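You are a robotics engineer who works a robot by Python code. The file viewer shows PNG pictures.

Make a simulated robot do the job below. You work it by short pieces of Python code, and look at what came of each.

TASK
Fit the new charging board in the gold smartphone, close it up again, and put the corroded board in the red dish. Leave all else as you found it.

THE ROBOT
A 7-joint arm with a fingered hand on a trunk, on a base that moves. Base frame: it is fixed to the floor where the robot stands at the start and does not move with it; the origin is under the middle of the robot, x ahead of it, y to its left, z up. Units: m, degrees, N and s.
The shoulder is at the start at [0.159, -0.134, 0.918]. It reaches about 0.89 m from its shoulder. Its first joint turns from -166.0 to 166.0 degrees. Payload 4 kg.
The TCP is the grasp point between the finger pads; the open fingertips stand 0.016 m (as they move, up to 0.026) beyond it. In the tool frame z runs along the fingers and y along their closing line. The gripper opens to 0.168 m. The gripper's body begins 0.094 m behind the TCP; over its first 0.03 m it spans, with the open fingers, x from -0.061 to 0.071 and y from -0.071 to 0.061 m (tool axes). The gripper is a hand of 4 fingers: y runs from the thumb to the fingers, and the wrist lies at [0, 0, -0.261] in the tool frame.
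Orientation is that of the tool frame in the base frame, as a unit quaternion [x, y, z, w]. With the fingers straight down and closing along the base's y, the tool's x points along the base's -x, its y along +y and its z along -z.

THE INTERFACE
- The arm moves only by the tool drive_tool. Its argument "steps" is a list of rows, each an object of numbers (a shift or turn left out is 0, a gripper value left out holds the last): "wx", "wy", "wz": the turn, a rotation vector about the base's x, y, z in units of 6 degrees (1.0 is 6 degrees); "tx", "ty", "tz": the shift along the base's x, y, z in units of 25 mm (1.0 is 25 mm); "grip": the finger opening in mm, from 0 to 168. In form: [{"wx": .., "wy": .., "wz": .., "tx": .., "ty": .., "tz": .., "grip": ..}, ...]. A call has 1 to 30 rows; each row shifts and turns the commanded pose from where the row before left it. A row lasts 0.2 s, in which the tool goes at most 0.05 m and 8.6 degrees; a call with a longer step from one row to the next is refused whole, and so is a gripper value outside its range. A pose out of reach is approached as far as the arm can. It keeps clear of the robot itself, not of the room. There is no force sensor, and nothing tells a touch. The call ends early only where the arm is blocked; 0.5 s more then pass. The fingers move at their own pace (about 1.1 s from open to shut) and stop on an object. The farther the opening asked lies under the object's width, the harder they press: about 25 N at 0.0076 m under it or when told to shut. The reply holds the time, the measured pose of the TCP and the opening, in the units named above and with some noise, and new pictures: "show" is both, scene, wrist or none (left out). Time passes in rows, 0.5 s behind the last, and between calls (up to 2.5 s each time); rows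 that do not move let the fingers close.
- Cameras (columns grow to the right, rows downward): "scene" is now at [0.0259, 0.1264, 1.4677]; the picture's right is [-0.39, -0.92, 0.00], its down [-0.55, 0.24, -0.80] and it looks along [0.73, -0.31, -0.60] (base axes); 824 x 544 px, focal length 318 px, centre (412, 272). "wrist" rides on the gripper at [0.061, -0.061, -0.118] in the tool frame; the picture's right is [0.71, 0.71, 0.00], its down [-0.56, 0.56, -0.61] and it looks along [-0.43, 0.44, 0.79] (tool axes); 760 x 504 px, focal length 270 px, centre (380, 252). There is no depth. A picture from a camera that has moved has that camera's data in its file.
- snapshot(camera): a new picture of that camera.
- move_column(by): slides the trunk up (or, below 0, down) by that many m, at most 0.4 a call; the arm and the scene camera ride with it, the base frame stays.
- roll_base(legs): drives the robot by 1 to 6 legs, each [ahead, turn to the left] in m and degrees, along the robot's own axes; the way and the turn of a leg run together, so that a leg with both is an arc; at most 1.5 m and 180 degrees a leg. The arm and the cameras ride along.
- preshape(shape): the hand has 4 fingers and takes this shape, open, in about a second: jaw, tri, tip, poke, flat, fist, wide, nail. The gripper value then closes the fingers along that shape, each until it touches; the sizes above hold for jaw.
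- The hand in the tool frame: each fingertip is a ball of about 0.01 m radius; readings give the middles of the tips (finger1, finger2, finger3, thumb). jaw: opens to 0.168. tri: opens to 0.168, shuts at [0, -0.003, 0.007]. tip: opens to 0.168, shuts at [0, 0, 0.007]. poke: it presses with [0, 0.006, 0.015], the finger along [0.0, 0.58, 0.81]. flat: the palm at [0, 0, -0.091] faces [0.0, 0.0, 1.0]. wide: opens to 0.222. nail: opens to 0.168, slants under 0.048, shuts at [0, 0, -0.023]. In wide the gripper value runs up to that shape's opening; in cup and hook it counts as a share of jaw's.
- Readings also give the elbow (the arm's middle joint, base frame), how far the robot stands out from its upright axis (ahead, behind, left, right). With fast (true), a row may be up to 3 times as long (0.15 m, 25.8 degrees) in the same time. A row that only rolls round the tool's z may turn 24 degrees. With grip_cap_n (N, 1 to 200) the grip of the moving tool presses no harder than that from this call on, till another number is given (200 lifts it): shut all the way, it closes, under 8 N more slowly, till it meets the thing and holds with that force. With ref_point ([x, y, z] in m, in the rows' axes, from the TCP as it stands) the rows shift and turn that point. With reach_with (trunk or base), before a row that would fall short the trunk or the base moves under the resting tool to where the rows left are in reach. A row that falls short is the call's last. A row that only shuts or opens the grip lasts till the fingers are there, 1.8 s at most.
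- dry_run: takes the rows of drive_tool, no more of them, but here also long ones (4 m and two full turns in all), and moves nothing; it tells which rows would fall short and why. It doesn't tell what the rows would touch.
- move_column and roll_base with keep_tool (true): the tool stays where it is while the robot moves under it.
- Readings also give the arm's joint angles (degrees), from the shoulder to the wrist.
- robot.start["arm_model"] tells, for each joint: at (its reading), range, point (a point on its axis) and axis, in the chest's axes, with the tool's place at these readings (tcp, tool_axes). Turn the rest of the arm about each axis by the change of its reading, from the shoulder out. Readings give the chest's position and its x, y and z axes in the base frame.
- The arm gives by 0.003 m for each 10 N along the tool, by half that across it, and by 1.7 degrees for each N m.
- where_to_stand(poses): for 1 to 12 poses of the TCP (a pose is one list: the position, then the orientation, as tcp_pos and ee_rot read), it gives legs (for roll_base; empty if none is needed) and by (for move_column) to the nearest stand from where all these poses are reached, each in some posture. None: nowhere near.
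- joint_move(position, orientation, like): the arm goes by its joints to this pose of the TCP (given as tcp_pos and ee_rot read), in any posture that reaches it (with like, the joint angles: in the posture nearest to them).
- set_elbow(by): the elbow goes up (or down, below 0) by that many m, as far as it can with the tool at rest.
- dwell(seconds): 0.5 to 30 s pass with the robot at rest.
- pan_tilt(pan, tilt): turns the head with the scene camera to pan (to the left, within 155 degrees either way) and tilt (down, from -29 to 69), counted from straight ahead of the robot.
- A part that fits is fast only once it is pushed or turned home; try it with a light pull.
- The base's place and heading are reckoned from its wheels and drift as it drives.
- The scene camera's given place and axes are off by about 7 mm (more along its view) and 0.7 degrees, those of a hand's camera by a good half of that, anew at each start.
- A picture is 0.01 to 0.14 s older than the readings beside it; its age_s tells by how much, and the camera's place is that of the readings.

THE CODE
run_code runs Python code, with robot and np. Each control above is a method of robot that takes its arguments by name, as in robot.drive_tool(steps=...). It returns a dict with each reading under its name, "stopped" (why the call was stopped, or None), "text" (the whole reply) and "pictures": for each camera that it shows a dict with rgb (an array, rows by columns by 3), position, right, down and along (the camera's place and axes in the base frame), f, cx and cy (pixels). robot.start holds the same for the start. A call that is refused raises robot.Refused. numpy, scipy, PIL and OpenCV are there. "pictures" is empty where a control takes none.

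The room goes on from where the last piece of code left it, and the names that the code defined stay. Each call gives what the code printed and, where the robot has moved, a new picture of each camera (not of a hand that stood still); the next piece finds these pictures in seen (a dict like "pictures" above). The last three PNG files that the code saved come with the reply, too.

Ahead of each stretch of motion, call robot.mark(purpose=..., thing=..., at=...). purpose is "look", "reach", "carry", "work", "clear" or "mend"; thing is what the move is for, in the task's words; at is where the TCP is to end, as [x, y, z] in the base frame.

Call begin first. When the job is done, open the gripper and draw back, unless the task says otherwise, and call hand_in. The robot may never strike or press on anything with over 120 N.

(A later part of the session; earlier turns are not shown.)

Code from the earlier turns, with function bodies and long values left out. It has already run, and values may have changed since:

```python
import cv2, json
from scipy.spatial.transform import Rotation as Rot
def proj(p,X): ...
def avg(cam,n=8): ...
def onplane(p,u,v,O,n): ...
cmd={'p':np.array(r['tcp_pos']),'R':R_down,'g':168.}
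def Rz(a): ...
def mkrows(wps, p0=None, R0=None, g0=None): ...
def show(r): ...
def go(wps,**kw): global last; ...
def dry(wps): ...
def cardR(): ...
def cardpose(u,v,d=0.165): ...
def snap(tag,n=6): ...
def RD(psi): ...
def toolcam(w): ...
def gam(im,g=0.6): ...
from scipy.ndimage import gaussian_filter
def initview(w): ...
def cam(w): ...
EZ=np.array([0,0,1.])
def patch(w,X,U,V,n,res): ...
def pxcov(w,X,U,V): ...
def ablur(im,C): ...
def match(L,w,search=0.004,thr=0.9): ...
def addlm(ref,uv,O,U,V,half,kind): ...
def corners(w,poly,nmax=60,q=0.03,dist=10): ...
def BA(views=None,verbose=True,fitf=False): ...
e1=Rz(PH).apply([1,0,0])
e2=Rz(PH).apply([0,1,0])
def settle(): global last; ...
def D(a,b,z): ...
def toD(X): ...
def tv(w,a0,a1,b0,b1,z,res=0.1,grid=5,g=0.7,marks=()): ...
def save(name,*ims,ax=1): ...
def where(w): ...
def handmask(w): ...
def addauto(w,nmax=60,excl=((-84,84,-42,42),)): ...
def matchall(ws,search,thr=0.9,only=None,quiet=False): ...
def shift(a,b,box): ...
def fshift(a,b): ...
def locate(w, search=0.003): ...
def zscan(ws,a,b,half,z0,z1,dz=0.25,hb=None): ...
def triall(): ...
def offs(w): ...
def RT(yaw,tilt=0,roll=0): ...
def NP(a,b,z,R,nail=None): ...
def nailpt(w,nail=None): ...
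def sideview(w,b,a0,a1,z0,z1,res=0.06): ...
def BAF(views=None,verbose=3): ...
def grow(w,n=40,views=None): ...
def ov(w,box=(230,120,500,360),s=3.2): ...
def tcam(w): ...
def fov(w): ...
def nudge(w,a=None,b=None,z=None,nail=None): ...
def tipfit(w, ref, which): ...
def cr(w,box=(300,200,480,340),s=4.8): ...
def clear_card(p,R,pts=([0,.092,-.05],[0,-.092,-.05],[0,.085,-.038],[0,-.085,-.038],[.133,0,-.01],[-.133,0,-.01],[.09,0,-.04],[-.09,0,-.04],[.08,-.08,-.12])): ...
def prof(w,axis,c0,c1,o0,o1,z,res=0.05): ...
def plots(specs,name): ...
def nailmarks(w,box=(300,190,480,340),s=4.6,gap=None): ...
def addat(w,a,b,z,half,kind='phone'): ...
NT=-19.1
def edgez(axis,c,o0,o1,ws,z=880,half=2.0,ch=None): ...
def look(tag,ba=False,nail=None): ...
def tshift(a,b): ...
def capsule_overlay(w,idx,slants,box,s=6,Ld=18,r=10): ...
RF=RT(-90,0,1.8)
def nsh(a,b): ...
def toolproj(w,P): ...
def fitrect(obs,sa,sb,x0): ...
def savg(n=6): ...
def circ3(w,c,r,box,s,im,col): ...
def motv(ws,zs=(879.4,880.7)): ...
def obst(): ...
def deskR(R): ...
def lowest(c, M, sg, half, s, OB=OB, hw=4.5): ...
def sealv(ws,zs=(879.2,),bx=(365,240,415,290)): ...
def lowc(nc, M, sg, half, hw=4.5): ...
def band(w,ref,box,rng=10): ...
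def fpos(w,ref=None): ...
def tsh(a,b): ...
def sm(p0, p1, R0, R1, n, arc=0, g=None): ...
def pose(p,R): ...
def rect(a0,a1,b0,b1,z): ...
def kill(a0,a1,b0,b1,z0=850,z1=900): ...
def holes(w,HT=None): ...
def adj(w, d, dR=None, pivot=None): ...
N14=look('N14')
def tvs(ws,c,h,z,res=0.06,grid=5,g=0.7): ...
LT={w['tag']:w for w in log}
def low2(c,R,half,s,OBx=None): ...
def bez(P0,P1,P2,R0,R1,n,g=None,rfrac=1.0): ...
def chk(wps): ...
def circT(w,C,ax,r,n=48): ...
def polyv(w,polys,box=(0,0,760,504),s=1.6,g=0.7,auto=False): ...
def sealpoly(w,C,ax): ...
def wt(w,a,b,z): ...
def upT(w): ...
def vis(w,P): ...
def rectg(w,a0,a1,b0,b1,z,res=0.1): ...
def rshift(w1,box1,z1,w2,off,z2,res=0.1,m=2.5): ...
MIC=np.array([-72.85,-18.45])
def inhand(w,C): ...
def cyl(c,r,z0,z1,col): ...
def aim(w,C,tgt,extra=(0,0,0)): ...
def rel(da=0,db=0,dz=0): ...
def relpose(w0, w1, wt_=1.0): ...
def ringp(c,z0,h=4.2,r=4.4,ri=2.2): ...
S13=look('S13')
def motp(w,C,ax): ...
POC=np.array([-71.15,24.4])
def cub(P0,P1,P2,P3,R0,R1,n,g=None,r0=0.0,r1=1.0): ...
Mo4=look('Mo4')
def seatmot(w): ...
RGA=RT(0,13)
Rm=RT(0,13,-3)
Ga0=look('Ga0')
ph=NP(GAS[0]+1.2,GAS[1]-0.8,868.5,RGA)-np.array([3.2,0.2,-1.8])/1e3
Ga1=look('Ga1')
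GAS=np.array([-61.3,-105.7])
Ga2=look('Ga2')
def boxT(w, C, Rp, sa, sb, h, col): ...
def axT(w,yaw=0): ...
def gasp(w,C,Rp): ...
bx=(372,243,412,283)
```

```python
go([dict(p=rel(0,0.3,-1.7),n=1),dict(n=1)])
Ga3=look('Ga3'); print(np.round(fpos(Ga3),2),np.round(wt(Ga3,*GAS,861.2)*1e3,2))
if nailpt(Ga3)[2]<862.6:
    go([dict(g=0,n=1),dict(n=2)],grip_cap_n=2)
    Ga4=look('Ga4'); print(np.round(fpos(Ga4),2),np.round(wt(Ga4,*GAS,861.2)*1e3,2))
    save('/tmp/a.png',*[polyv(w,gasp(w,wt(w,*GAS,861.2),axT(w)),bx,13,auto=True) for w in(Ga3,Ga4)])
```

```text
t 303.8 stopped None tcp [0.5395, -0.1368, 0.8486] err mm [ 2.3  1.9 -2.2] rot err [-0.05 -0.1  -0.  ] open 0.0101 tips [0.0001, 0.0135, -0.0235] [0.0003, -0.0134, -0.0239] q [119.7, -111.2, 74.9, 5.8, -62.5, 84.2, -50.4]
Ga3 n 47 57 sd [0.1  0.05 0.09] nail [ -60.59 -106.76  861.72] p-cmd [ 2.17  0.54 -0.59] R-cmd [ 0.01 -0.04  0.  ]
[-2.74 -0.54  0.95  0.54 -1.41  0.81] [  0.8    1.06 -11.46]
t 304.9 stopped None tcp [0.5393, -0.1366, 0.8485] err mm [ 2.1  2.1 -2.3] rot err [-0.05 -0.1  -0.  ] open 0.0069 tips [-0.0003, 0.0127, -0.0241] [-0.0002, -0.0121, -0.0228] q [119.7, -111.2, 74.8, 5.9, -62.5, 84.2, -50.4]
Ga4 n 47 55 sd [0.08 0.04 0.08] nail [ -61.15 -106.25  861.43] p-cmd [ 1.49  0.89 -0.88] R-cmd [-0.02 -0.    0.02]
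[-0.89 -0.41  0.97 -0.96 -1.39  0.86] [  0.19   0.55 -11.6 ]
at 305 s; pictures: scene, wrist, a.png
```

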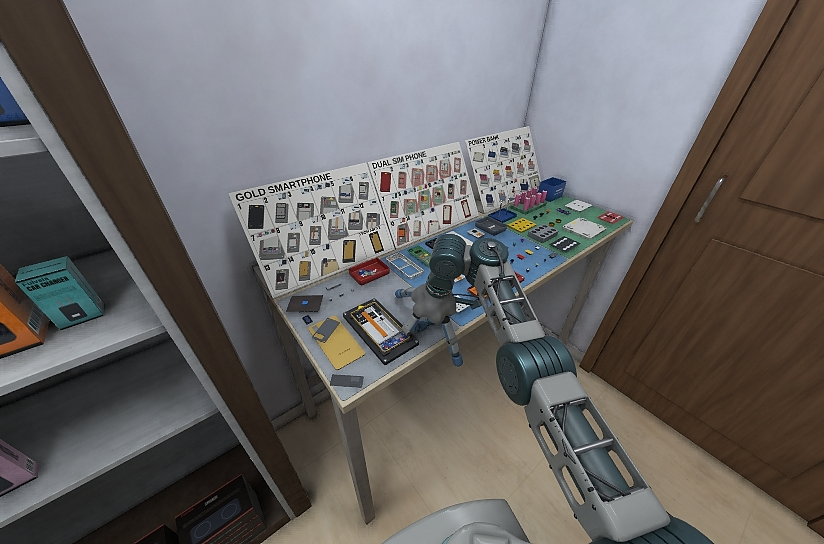

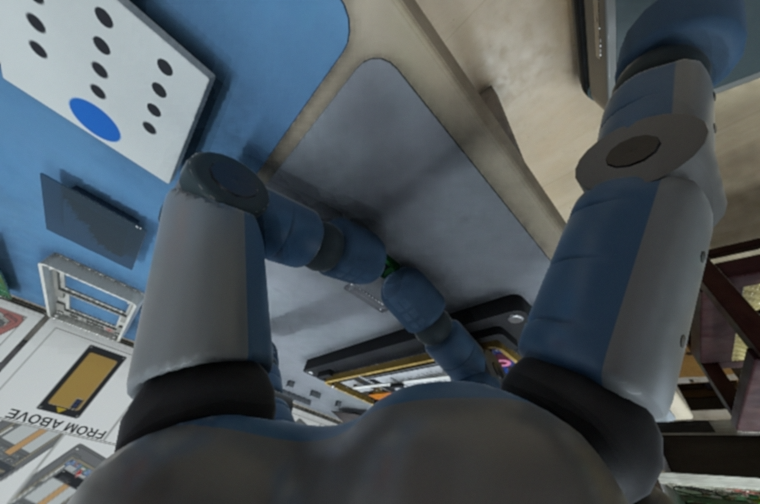

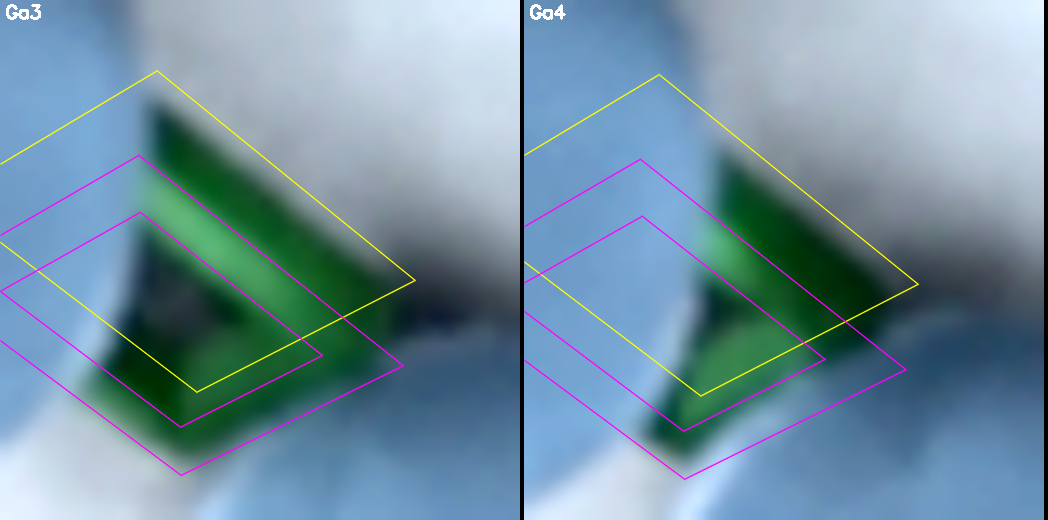

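```python
GT=wt(Ga4,*GAS,861.2); GR=axT(Ga4); USB=np.array([-72.4,-0.47])
robot.mark(purpose='carry',thing='green USB gasket',at=[float(x) for x in D(USB[0],USB[1],876.5)-RGA.apply(GT)])
go([dict(p=rel(0,0,5),n=2),dict(p=rel(0,2,15),n=2)])
Ga5=look('Ga5'); print(np.round(fpos(Ga5),2))
save('/tmp/a.png',polyv(Ga5,gasp(Ga5,GT,GR),bx,13,auto=True),polyv(Ga5,[],bx,13,auto=True))
save('/tmp/b.png',*[polyv(w,[],bx,12,auto=True) for w in (Ga3,Ga4,Ga5)])
```

```text
t 306.2 stopped None tcp [0.5391, -0.135, 0.864] err mm [ 2.5  1.8 -1.8] rot err [-0.05 -0.1  -0.  ] open 0.0069 tips [-0.0003, 0.0127, -0.0241] [-0.0002, -0.0121, -0.0228] q [118.7, -110.6, 71.9, 8.7, -62.5, 84.3, -50.1]
Ga5 n 56 65 sd [0.09 0.05 0.1 ] nail [ -60.17 -104.62  874.52] p-cmd [ 2.53  0.79 -2.79] R-cmd [0.01 0.02 0.01]
[-0.72 -0.47  0.97 -0.78 -1.22  0.96]
at 306 s; pictures: scene, wrist, a.png, b.png
```

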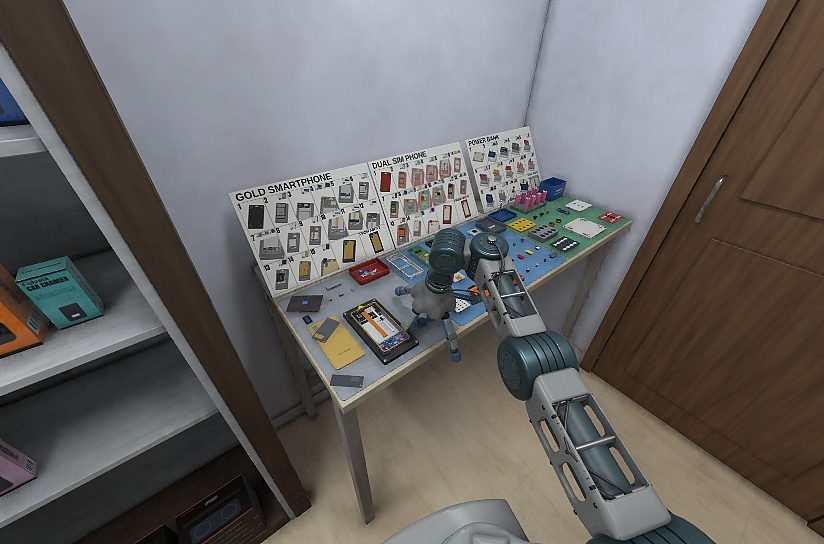

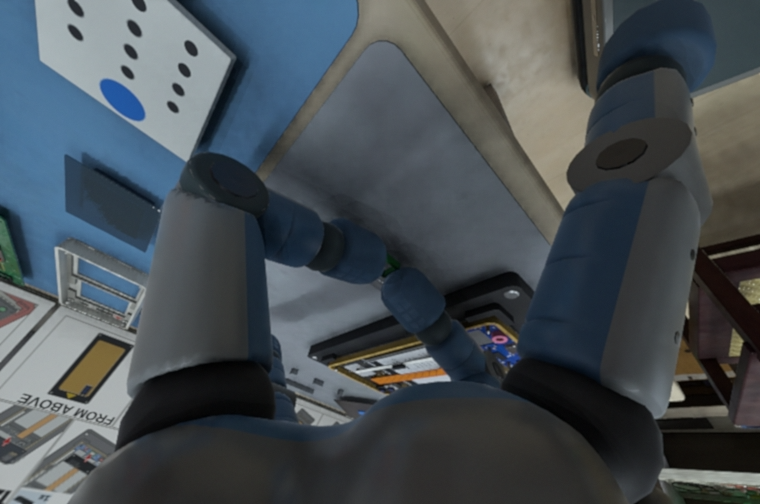

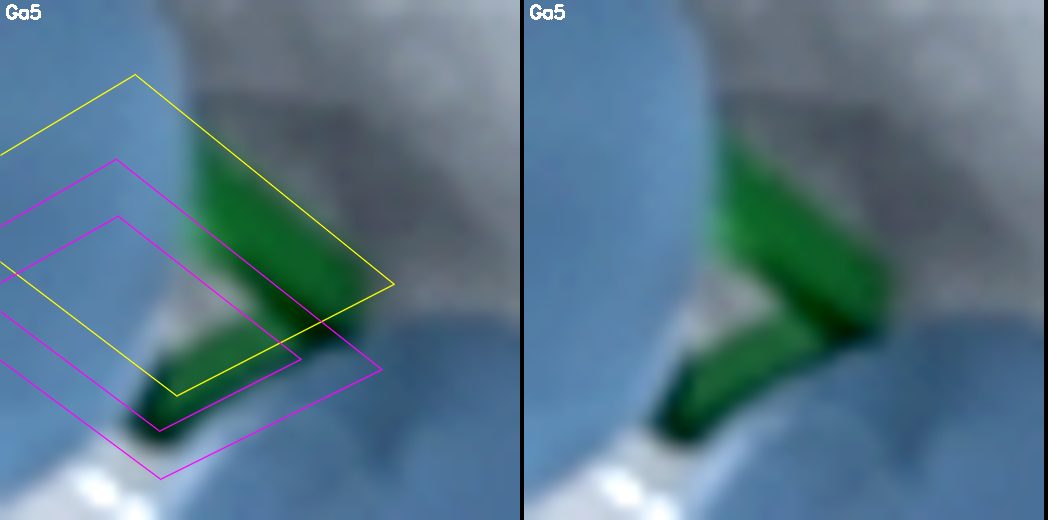

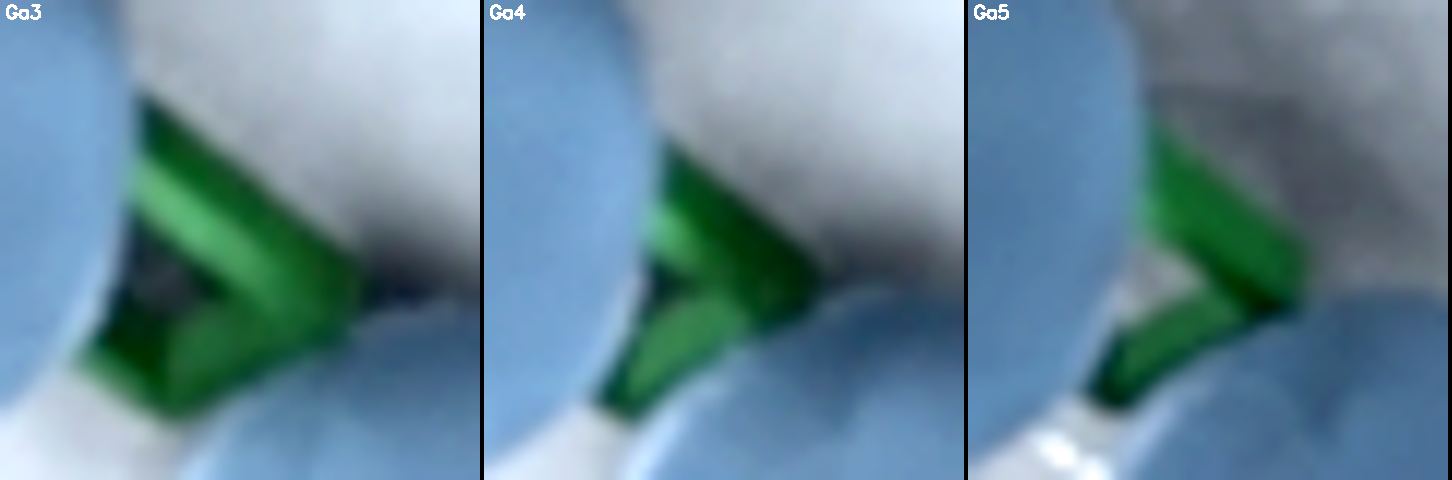

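```python
from scipy.optimize import minimize
from scipy.ndimage import binary_dilation, binary_erosion
def rays(w,box,ss=5):
    c=cam(w); x0,y0,x1,y1=box
    u,v=np.meshgrid(x0+(np.arange((x1-x0)*ss)+0.5)/ss,y0+(np.arange((y1-y0)*ss)+0.5)/ss)
    d=np.array(c['along'])+((u-c['cx'])/c['f'])[...,None]*np.array(c['right'])+((v-c['cy'])/c['f'])[...,None]*np.array(c['down'])
    return w['R'].inv().apply(np.array(c['position'])-w['p'])*1e3, w['R'].inv().apply(d.reshape(-1,3)).reshape(d.shape)
def sdr(P,sa,sb,r):
    q=np.abs(P)-np.array([sa/2-r,sb/2-r]); return np.linalg.norm(np.maximum(q,0),axis=-1)+np.minimum(q.max(-1),0)-r
def render_g(o,d,C,Rp,h=4.0,dims=(11.7,13.9,1.8,7.5,9.6)):
    ol=Rp.T@(o-C); dl=d@Rp; cls=np.zeros(d.shape[:2],int)
    for k,z in enumerate(np.linspace(h,0,25)):
        t=(z-ol[2])/dl[...,2]; P=ol[:2]+t[...,None]*dl[...,:2]
        so=sdr(P,dims[0],dims[1],dims[2]); si=sdr(P,dims[3],dims[4],0.2); m=(so<0)&(si>0)&(cls==0)
        if k==0: cls[m]=1; hole=si<=0
        else:
            cls[m&~hole]=2; lw=np.abs(P[...,1])-dims[4]/2>np.abs(P[...,0])-dims[3]/2
            cls[m&hole&lw]=3; cls[m&hole&~lw]=4
    cls[(cls==0)&hole]=5
    return cls
def fingermask(w,box,grow_=1):
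    x0,y0,x1,y1=box; im=w['rgb'][y0:y1,x0:x1].astype(float)
    m=(im[...,2]>im[...,1]*1.02)&(im[...,2]>im[...,0]*1.35); return ~binary_dilation(m,iterations=grow_)
def fit_g(w,C0,Rp,box=(378,248,404,280),free=(0,1),mask=None,sig=0.75,show_=False):
    ss=4; o,d=rays(w,box,ss); x0,y0,x1,y1=box; I=(w['rgb'][y0:y1,x0:x1]/255.)**2.2; M=fingermask(w,box) if mask is None else mask
    yy,xx=np.mgrid[0:y1-y0,0:x1-x0]; xx=xx/(x1-x0)-.5; yy=yy/(y1-y0)-.5
    def model(x):
        dx=np.zeros(6); dx[list(free)]=x; R_=Rot.from_rotvec(dx[3:],degrees=True).as_matrix()@Rp
        cls=render_g(o,d,C0*1e3+dx[:3],R_); B=[]
        for k in range(6):
            b=gaussian_filter((cls==k).astype(np.float32),sig*ss).reshape(y1-y0,ss,x1-x0,ss).mean((1,3)); B+=[b,b*xx,b*yy] if k<3 else [b]
            if k==0: B+=[b*xx*yy,b*yy*yy,b*xx*xx]
        A=np.stack([b[M] for b in B],1); W=1/np.sqrt(I[M].mean(1)+0.01)[:,None]
        co=np.linalg.lstsq(A*W,I[M]*W,rcond=1e-5)[0]; r=(A@co-I[M])*W
        return (r**2).mean()*1e4,np.clip(np.stack(B,-1)@co,0,1)
    s=minimize(lambda x:model(x)[0],np.zeros(len(free)),method='Nelder-Mead',options=dict(initial_simplex=np.r_[[np.zeros(len(free))],np.diag([0.4 if f<3 else 4 for f in free])],xatol=0.02,fatol=1e-4))
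    v,im=model(s.x)
    vis_=np.concatenate([I*M[...,None],im*M[...,None]],1); vis_=(np.clip(vis_/np.percentile(vis_,99),0,1)**(1/2.2)*255).astype(np.uint8)
    return np.round(s.x,2),round(v,3),cv2.resize(vis_,None,fx=7,fy=7,interpolation=cv2.INTER_NEAREST)
ims=[]
for w in(Ga2,Ga3,Ga4):
    C=wt(w,*GAS,861.2); x,v,im=fit_g(w,C,axT(w)); print(w['tag'],np.round(C*1e3,2),x,v); ims.append(im)
x,v,im=fit_g(Ga5,GT,GR); print('Ga5',x,v); ims.append(im)
x,v,im=fit_g(Ga5,GT,GR,free=(0,1,4)); print('Ga5',x,v)
x,v,im=fit_g(Ga5,GT,GR,free=(0,1,2,4)); print('Ga5',x,v)
save('/tmp/a.png',*ims)
```

```text
Ga2 [ 1.52  1.18 -9.69] [-0.35  0.11] 1.419
Ga3 [  0.8    1.06 -11.46] [-0.33  0.06] 1.354
Ga4 [  0.19   0.55 -11.6 ] [-0.27 -0.06] 0.839
Ga5 [0.39 0.05] 1.791
Ga5 [ 0.28 -0.03 -1.42] 1.724
Ga5 [ 0.21  0.03  0.11 -1.69] 1.714
at 306 s; pictures: a.png
```

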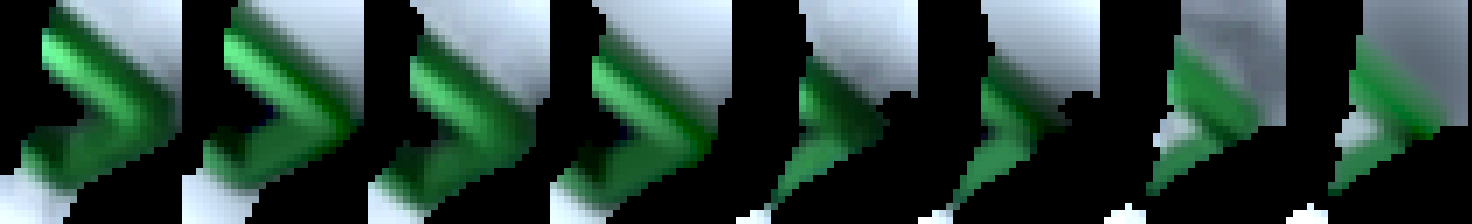

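```python
ims=[]
for t in('Y0','Y1','Y2'):
    w=LT[t]; C=wt(w,*USB,875.4); uv=proj(cam(w),[D(*USB,877.4)])[0].astype(int); box=(uv[0]-8,uv[1]-14,uv[0]+18,uv[1]+14)
    im=w['rgb'][box[1]:box[3],box[0]:box[2]].astype(float); gr=(im[...,1]>1.25*im[...,0])&(im[...,1]>1.15*im[...,2])
    M=fingermask(w,box)&binary_dilation(gr,iterations=3)
    x,v,imv=fit_g(w,C,axT(w),box=box,mask=M); print(t,np.round(C*1e3,2),x,v,np.round(inhand(w,C+np.r_[x,0]/1e3),2)); ims.append(imv)
save('/tmp/a.png',*ims)
save('/tmp/b.png',*[polyv(LT[t],gasp(LT[t],wt(LT[t],*USB,875.4),axT(LT[t])),(372,236,412,283),11,auto=True) for t in('Y0','Y1','Y2')])
```

```text
Y0 [ 4.04 -0.25 -2.76] [ 0.34 -0.33] 5.817 [-72.74  -0.79 875.32]
Y1 [ 4.27 -0.32 -9.45] [0.23 0.1 ] 4.041 [-72.62  -0.36 875.35]
Y2 [  2.27  -0.74 -10.47] [-0.09 -0.19] 2.641 [-72.32  -0.66 875.42]
at 306 s; pictures: a.png, b.png
```

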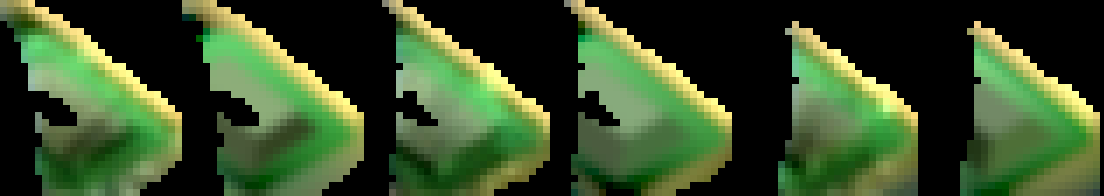

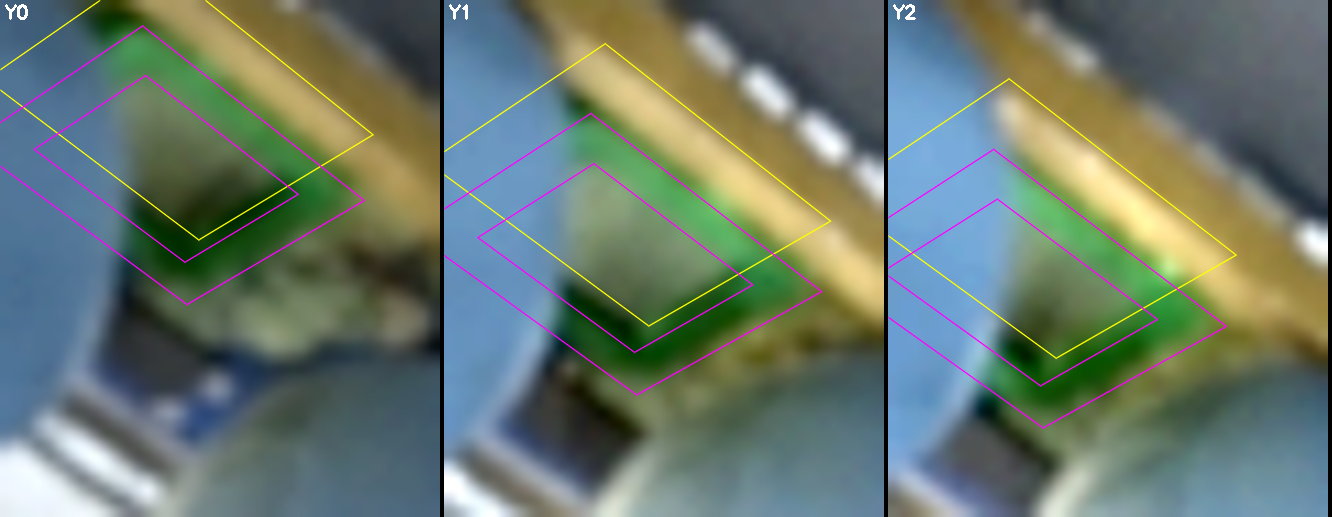

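```python
USB=np.array([-72.45,-0.52]); GT2=GT+np.array([0.33,0.03,0])/1e3
pt=D(USB[0],USB[1],881)-RGA.apply(GT2)-np.array([2.1,0.8,-1.7])/1e3
p0=cmd['p'].copy()
wps=cub(p0,p0+EZ*0.026+e2*0.012,pt+EZ*0.022-e2*0.004,pt,RGA,RGA,9)
go(wps)
Ga6=look('Ga6'); print(np.round(inhand(Ga6,GT2),2),np.round(fpos(Ga6),2))
def fitg2(w,C):
    box=(378,248,404,280); im=w['rgb'][box[1]:box[3],box[0]:box[2]].astype(float); gr=(im[...,1]>1.25*im[...,0])&(im[...,1]>1.15*im[...,2])
    return fit_g(w,C,GR,box=box,mask=fingermask(w,box)&binary_dilation(gr,iterations=3))
x,v,imv=fitg2(Ga6,GT2); print(x,v)
def usbp(w): return [boxT(w,wt(w,*USB,875.4),axT(w),6.9,9,3,(255,0,0))]
save('/tmp/a.png',polyv(Ga6,gasp(Ga6,GT2,GR)+usbp(Ga6),(372,240,412,283),12,auto=True),polyv(Ga6,[],(372,240,412,283),12,auto=True),imv)
```

```text
t 308.3 stopped None tcp [0.5017, -0.0389, 0.8696] err mm [ 2.5  0.8 -1.9] rot err [-0.05 -0.1  -0.  ] open 0.0069 tips [-0.0003, 0.0127, -0.0241] [-0.0002, -0.0121, -0.0228] q [128.9, -129.7, 72.1, 6.6, -66.5, 86.6, -37.2]
Ga6 n 56 59 sd [0.13 0.13 0.19] nail [-71.64  -1.45 881.37] p-cmd [ 2.53  0.53 -1.64] R-cmd [-0.05 -0.03 -0.09]
[-72.11  -0.88 881.06] [-0.71 -0.39  0.97 -0.57 -0.88  0.96]
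[ 1.82 -1.92] 3.478
at 308 s; pictures: scene, wrist, a.png
```

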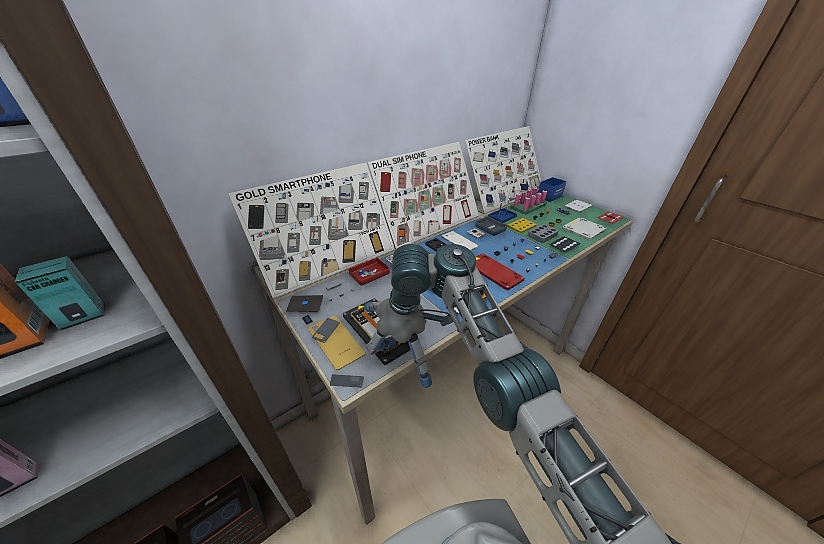

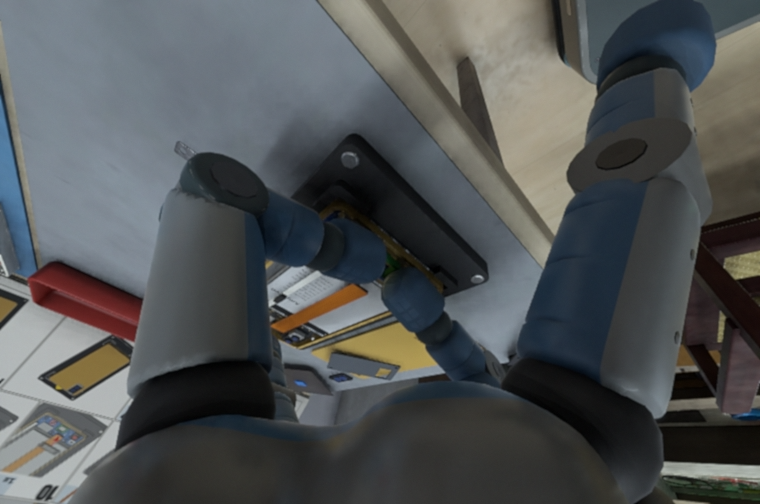

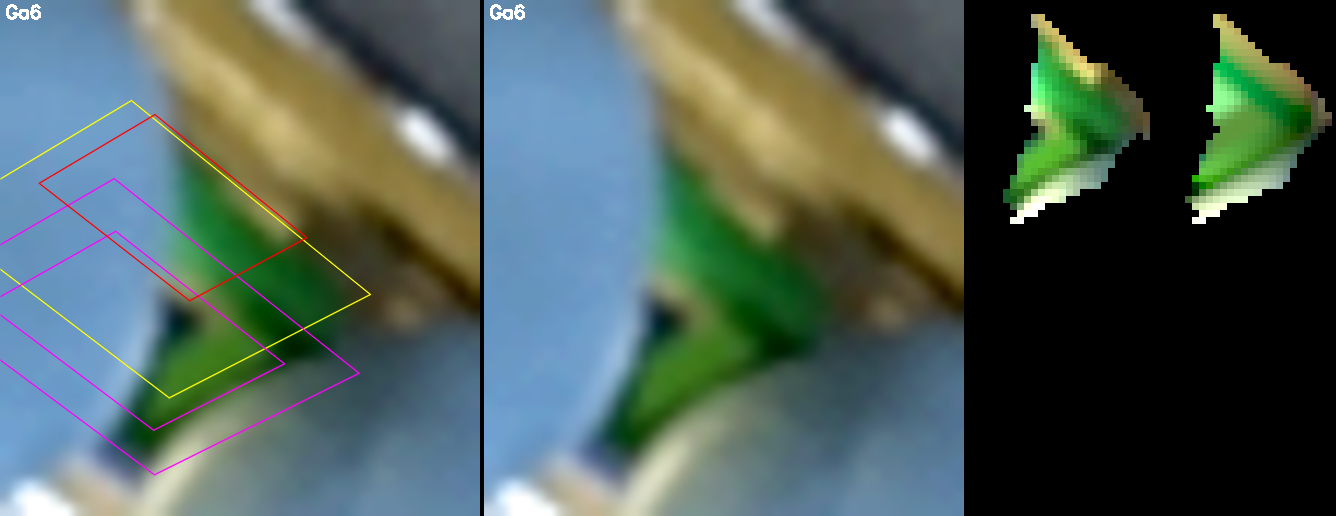

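```python
go([dict(p=rel(-0.15,0.3,-2.5),n=2)])
Ga7=look('Ga7'); print(np.round(inhand(Ga7,GT2),2),np.round(inhand(relpose(Ga6,Ga7),GT2),2),np.round(fpos(Ga7),2))
save('/tmp/a.png',polyv(Ga7,gasp(Ga7,GT2,GR)+usbp(Ga7),(372,240,412,283),12,auto=True),polyv(Ga7,[],(372,240,412,283),12,auto=True))
```

```text
t 309.2 stopped None tcp [0.5027, -0.039, 0.8677] err mm [ 3.7  0.5 -1.3] rot err [-0.05 -0.1  -0.  ] open 0.0069 tips [-0.0003, 0.0127, -0.0241] [-0.0002, -0.0121, -0.0228] q [131.5, -131.9, 73.6, 5.4, -63.7, 86.4, -40.4]
Ga7 n 50 52 sd [0.21 0.15 0.3 ] nail [-71.9   -0.83 878.76] p-cmd [ 2.32  0.82 -1.75] R-cmd [-0.02  0.04 -0.07]
[-72.37  -0.25 878.45] [-72.15  -0.1  877.89] [-0.72 -0.4   0.97 -0.47 -0.79  0.96]
at 309 s; pictures: scene, wrist, a.png
```

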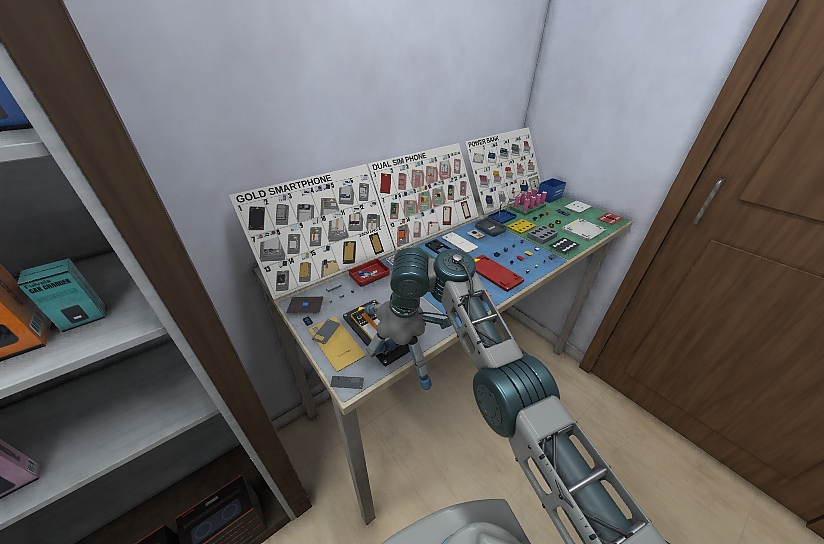

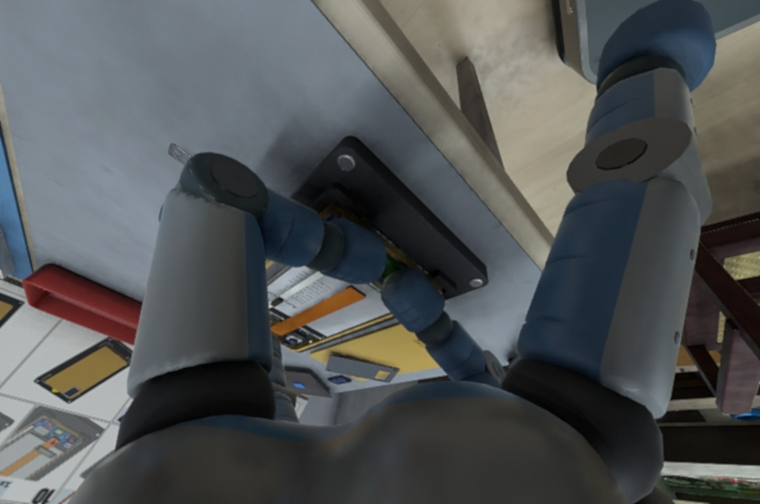

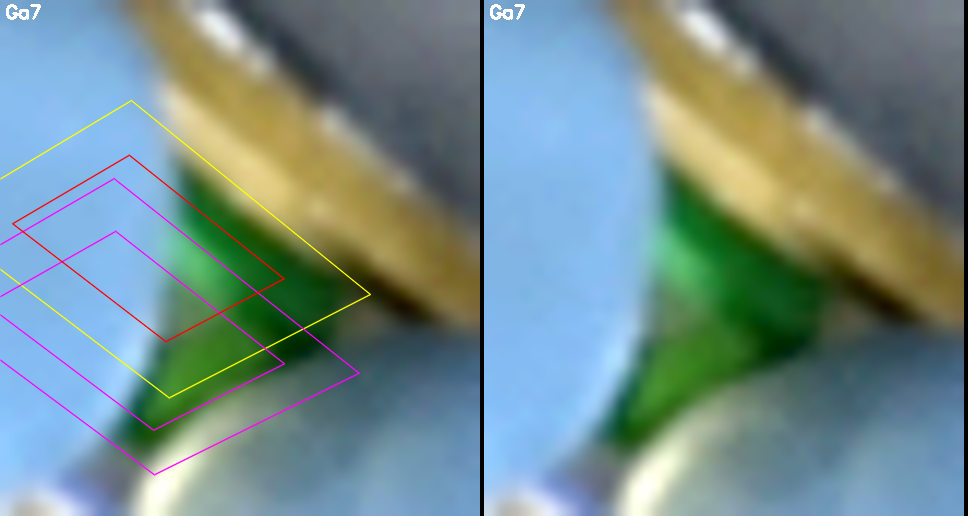

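```python
go([dict(p=rel(-0.05,-0.15,-2.4),n=3)])
Ga8=look('Ga8'); print(np.round(inhand(Ga8,GT2),2),np.round(inhand(relpose(Ga7,Ga8),GT2),2),np.round(fpos(Ga8),2))
save('/tmp/a.png',polyv(Ga8,gasp(Ga8,GT2,GR)+usbp(Ga8),(372,240,412,283),12,auto=True),polyv(Ga8,[],(372,240,412,283),12,auto=True))
```

```text
t 309.9 stopped None tcp [0.5024, -0.0376, 0.8656] err mm [ 3.4  2.  -1. ] rot err [-0.05 -0.1  -0.  ] open 0.0066 tips [-0.0003, 0.0127, -0.0241] [-0.0002, -0.0121, -0.0228] q [131.6, -132.0, 73.9, 5.0, -63.8, 86.4, -40.4]
Ga8 n 51 53 sd [0.2  0.15 0.27] nail [-71.59  -0.73 877.08] p-cmd [ 2.63  1.15 -1.03] R-cmd [-0.02 -0.06 -0.07]
[-72.05  -0.15 876.77] [-72.38  -0.33 877.2 ] [-0.69 -0.44  0.97 -0.41 -0.66  0.96]
at 310 s; pictures: scene, wrist, a.png
```

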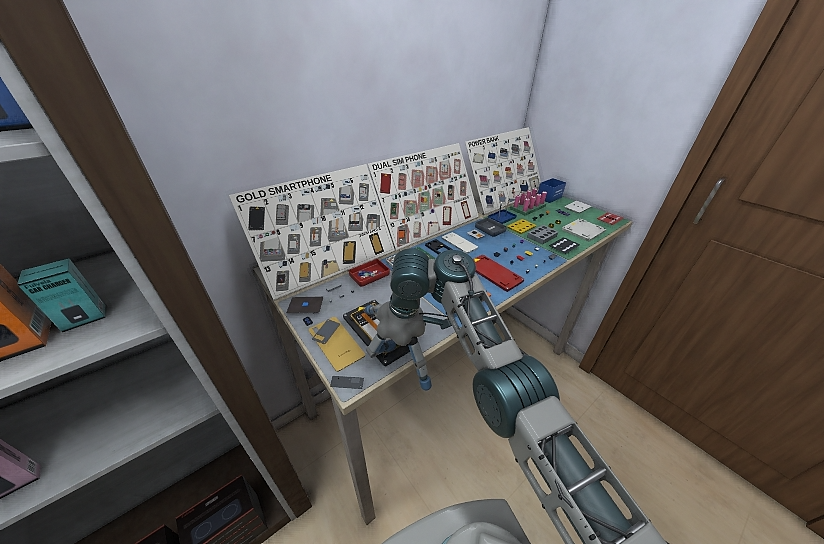

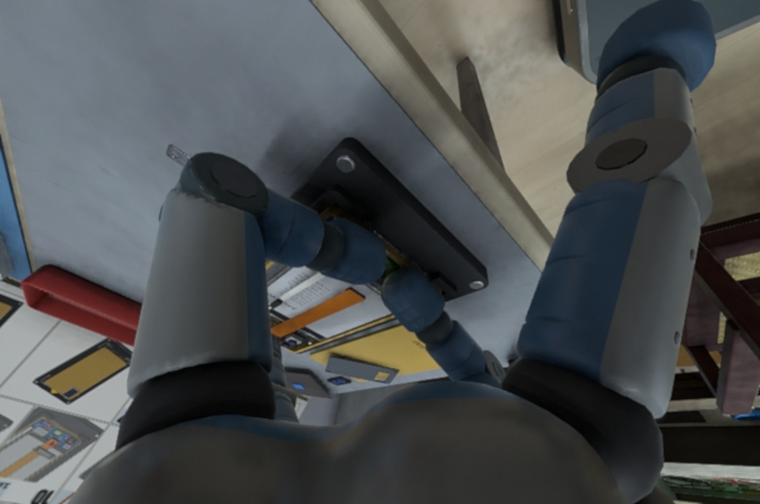

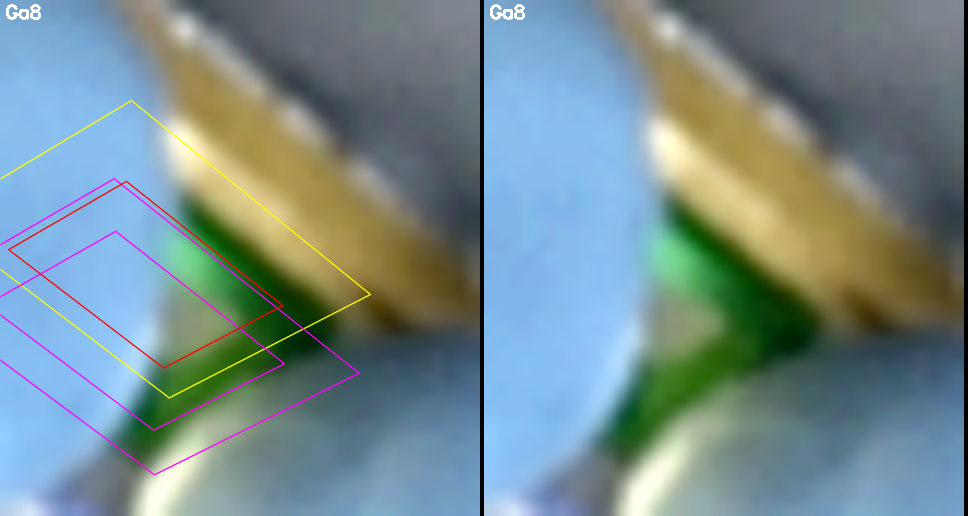

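```python
go([dict(p=rel(-0.1,-0.1,-1.3),n=2)])
robot.mark(purpose='clear',thing='green USB gasket',at=[float(x) for x in rel(0,0,7)])
go([dict(p=rel(0,0,0.5),g=10.5,n=1),dict(n=3),dict(p=rel(0.4,0,8.2),n=2)])
Ga9=look('Ga9'); print(np.round(fpos(Ga9),2))
save('/tmp/a.png',*[polyv(w,gasp(w,wt(w,*USB,875.4),axT(w)),(372,236,412,283),11,auto=True) for w in(Ga9,LT['Y0'],LT['Y1'])])
```

```text
t 310.5 stopped None tcp [0.5013, -0.0393, 0.8648] err mm [ 2.4  0.5 -0.5] rot err [-0.14 -0.22 -0.13] open 0.0071 tips [-0.0003, 0.0127, -0.0241] [-0.0002, -0.0121, -0.0228] q [131.7, -132.0, 74.1, 4.7, -63.8, 86.5, -40.3]
t 312.2 stopped None tcp [0.5021, -0.039, 0.8729] err mm [ 2.8  0.7 -0.6] rot err [-0.05 -0.1  -0.  ] open 0.0102 tips [0.0, 0.0153, -0.0236] [0.0, -0.0144, -0.0223] q [131.1, -131.6, 72.6, 6.4, -63.8, 86.4, -40.3]
Ga9 n 57 61 sd [0.13 0.14 0.19] nail [-72.21  -1.2  883.47] p-cmd [ 1.82  0.57 -1.54] R-cmd [-0.02  0.04 -0.04]
[-2.75 -0.65  0.95  1.16 -0.93  0.95]
at 312 s; pictures: scene, wrist, a.png
```

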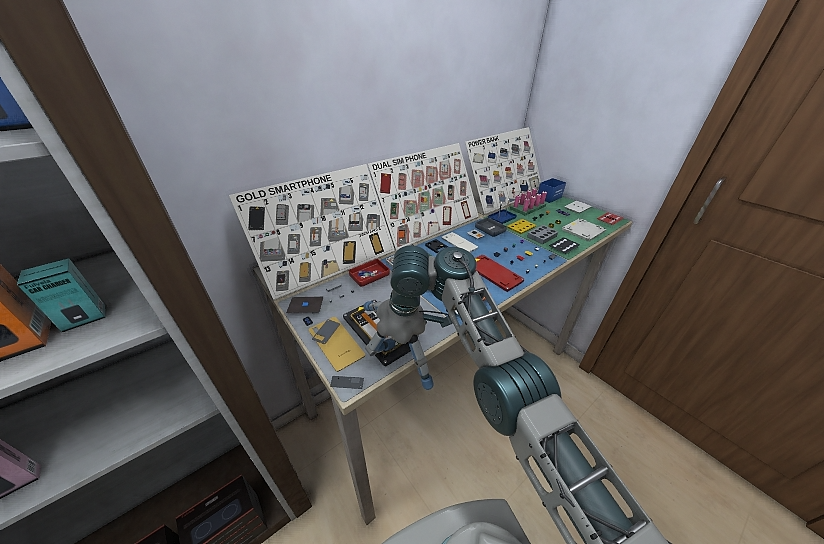

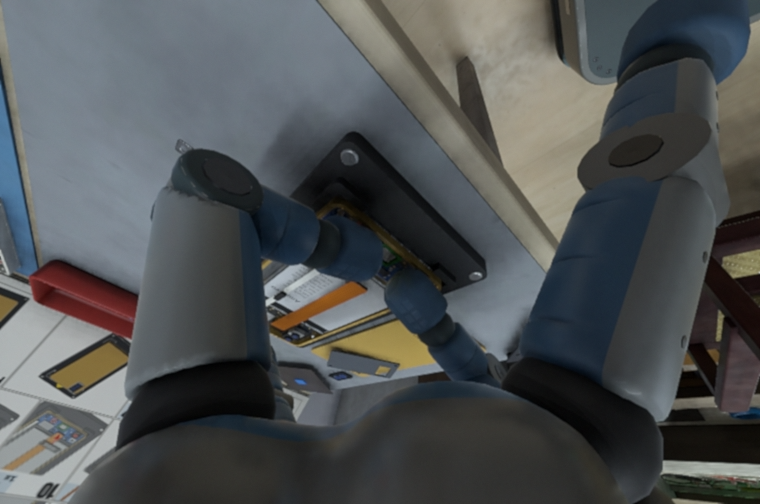

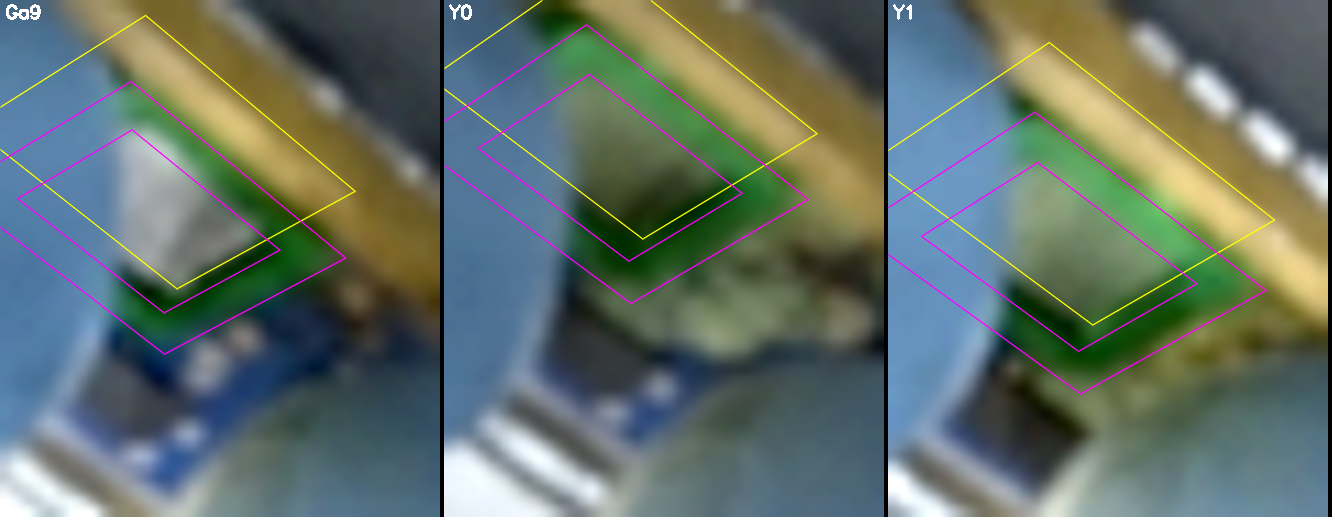

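```python
robot.mark(purpose='work',thing='green USB gasket',at=[float(x) for x in rel(2,0,-5)])
go([dict(p=rel(2,0,-1),g=3.3,n=1),dict(n=2),dict(p=rel(2,0,-5),n=2),dict(p=rel(2,0,-8.3),n=2),dict(n=1)],grip_cap_n=5)
Ga10=look('Ga10'); print(np.round(fpos(Ga10),2))
X0,X2,X4,X5=[LT[t] for t in('X0','X2','X4','X5')]
save('/tmp/a.png',tv(N14,-70,75,-42,20,880,0.14,10),tv(X0,-70,75,-42,20,879.4,0.14,10),tv(X5,-70,75,-42,20,880,0.14,10))
```

```text
t 314.1 stopped None tcp [0.5035, -0.0372, 0.8674] err mm [2.3 1.9 2.2] rot err [-0.05 -0.1  -0.  ] open 0.004 tips [-0.0001, 0.0112, -0.0235] [-0.0001, -0.0112, -0.0235] q [130.6, -131.3, 73.9, 5.0, -63.5, 86.5, -40.3]
Ga10 n 55 58 sd [0.2  0.14 0.27] nail [-70.08  -0.82 878.32] p-cmd [1.86 0.97 1.61] R-cmd [-0.02 -0.04 -0.06]
[ 0.92 -0.17  0.97 -1.9  -0.61  0.95]
at 315 s; pictures: scene, wrist, a.png
```

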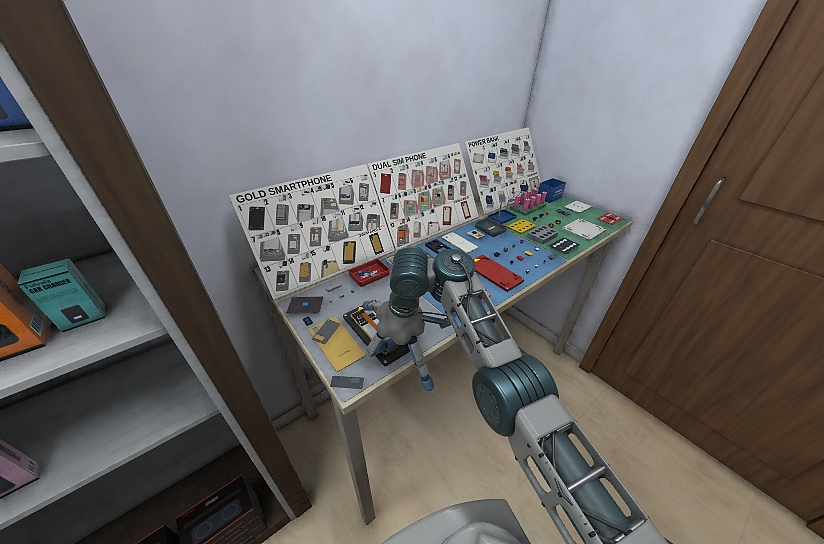

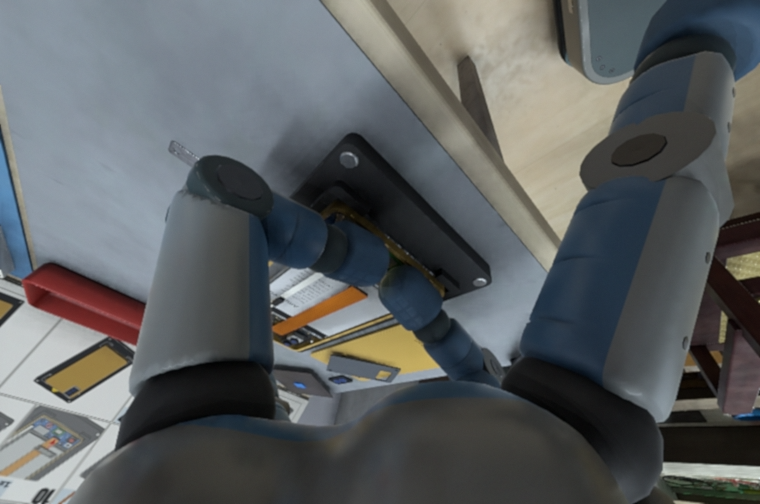

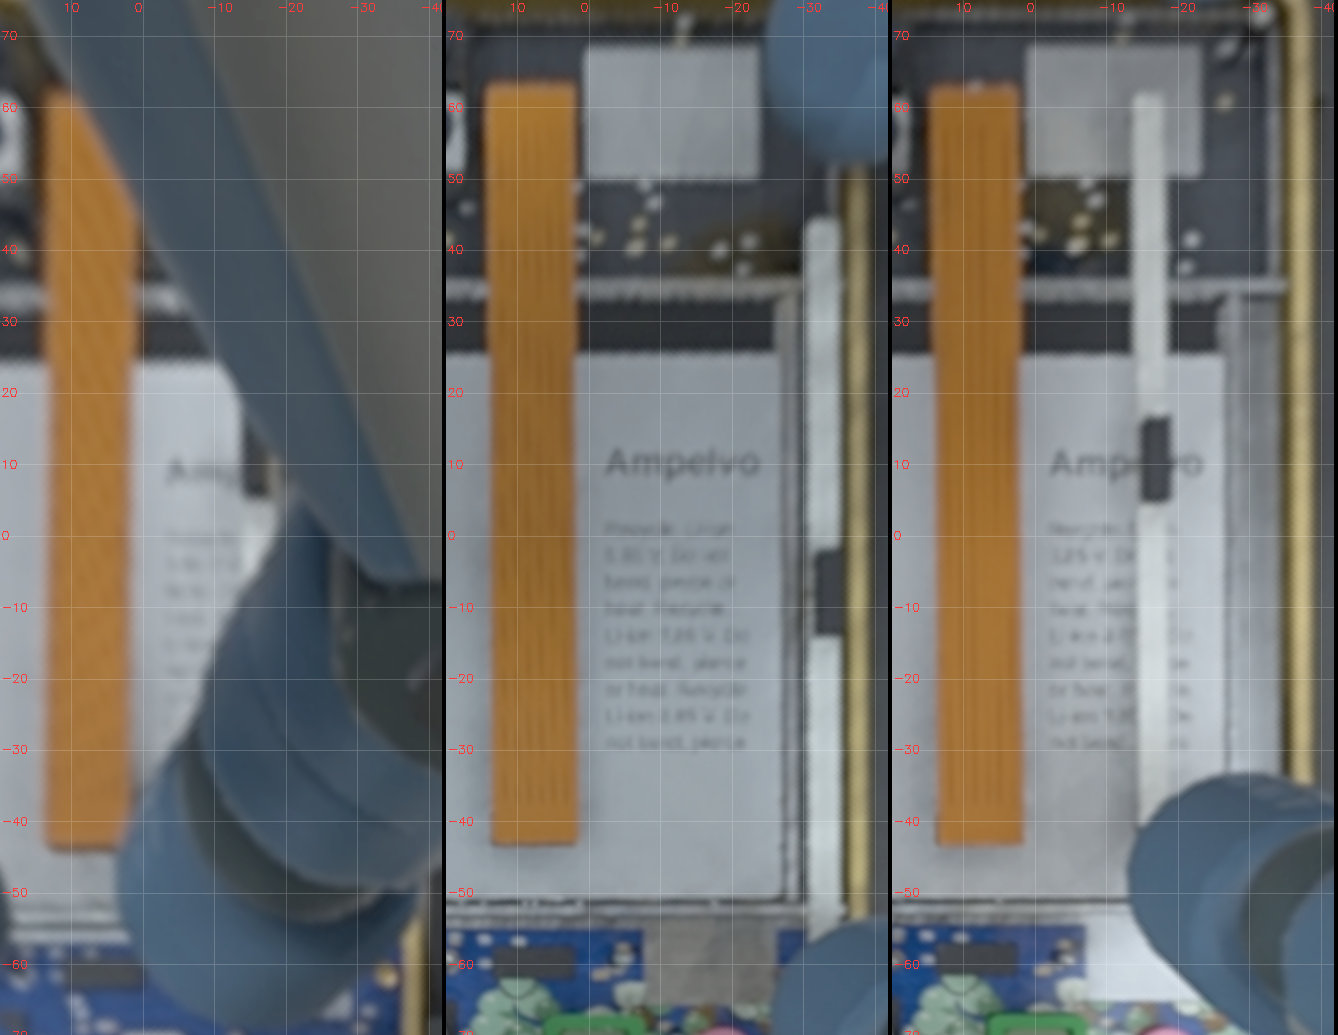

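```python
FN=[[.124,0,-.012],[-.124,0,-.012]]
def lowpts(wps,pts=FN):
    return [[np.round(toD(w['p']+w['R'].apply(q))-[0,0,10]).astype(int).tolist() for q in pts] for w in wps]
p0=cmd['p'].copy(); pt=NP(8,-14.4,905,RF,NT)-np.array([2.2,0.8,-1.5])/1e3
wps=cub(p0,p0+EZ*0.06,pt-e1*0.03+EZ*0.006,pt,cmd['R'],RF,13,r0=0.1)
print(lowpts(wps)); chk(wps)
```

```text
[[[-193, -1, 848], [49, -1, 904]], [[-191, 10, 860], [50, -13, 912]], [[-186, 26, 872], [51, -30, 920]], [[-176, 41, 884], [52, -47, 927]], [[-164, 54, 894], [51, -64, 932]], [[-147, 67, 903], [50, -79, 936]], [[-128, 78, 911], [49, -94, 938]], [[-107, 87, 916], [46, -107, 938]], [[-84, 95, 920], [42, -118, 937]], [[-61, 101, 923], [36, -127, 935]], [[-38, 106, 925], [28, -133, 933]], [[-15, 109, 927], [18, -137, 930]], [[7, 109, 928], [7, -139, 928]]]
13 max step 10.4 7.8 every row is in reach
at 315 s; pictures: scene, wrist
```

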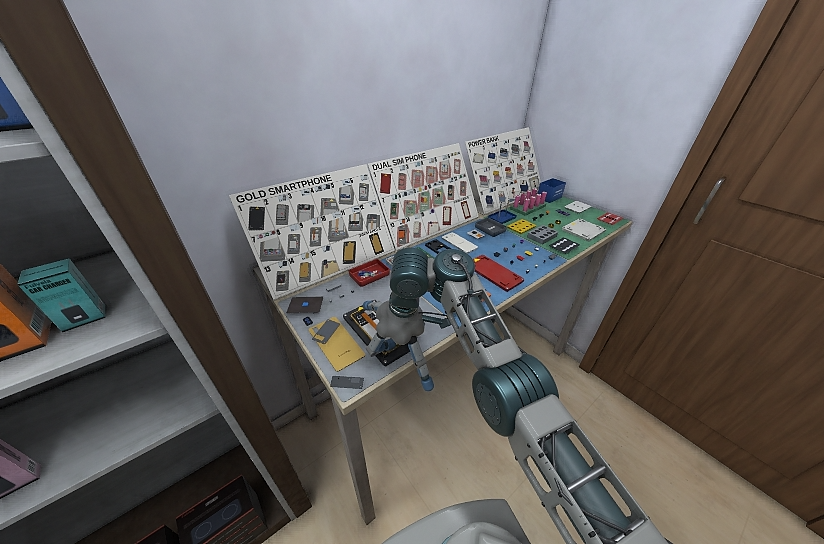

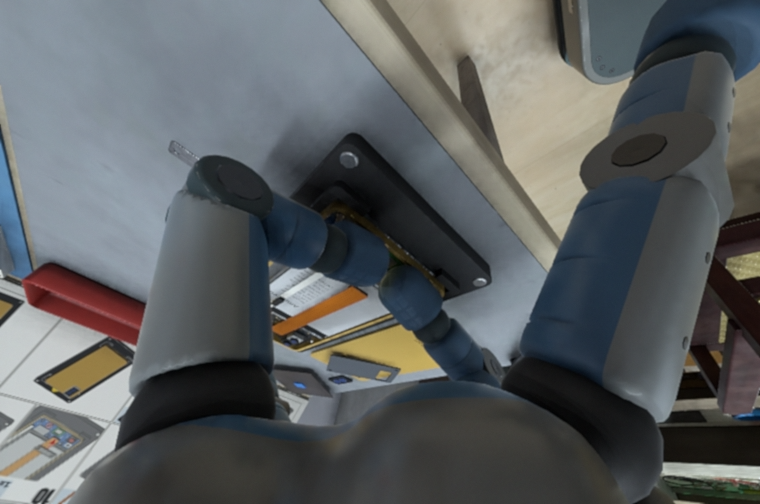

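```python
robot.mark(purpose='reach',thing='white coax cable',at=[float(x) for x in NP(9.4,-14.4,878.3,RF,NT)])
go(wps,grip_cap_n=200)
last=robot.preshape(shape='tip'); cmd['g']=168
C0=look('C0',ba=True)
save('/tmp/a.png',tv(C0,-84,80,-42,42,880,0.15,10),tv(C0,-84,-48,-42,42,877,0.1,5))
```

```text
t 318.1 stopped None tcp [0.5817, -0.0328, 0.9221] err mm [ 3.8 -0.1 -3.5] rot err [0.14 0.1  0.15] open 0.0036 tips [-0.0001, 0.0106, -0.0227] [-0.0002, -0.0111, -0.0232] q [80.3, -95.2, 57.6, 24.1, 1.0, 100.2, -0.9]
C0 n 27 52 sd [0.09 0.09 0.18] nail [  8.85 -14.69 905.1 ] p-cmd [ 3.09  0.73 -1.4 ] R-cmd [ 0.05 -0.01  0.27]
at 319 s; pictures: scene, wrist, a.png
```

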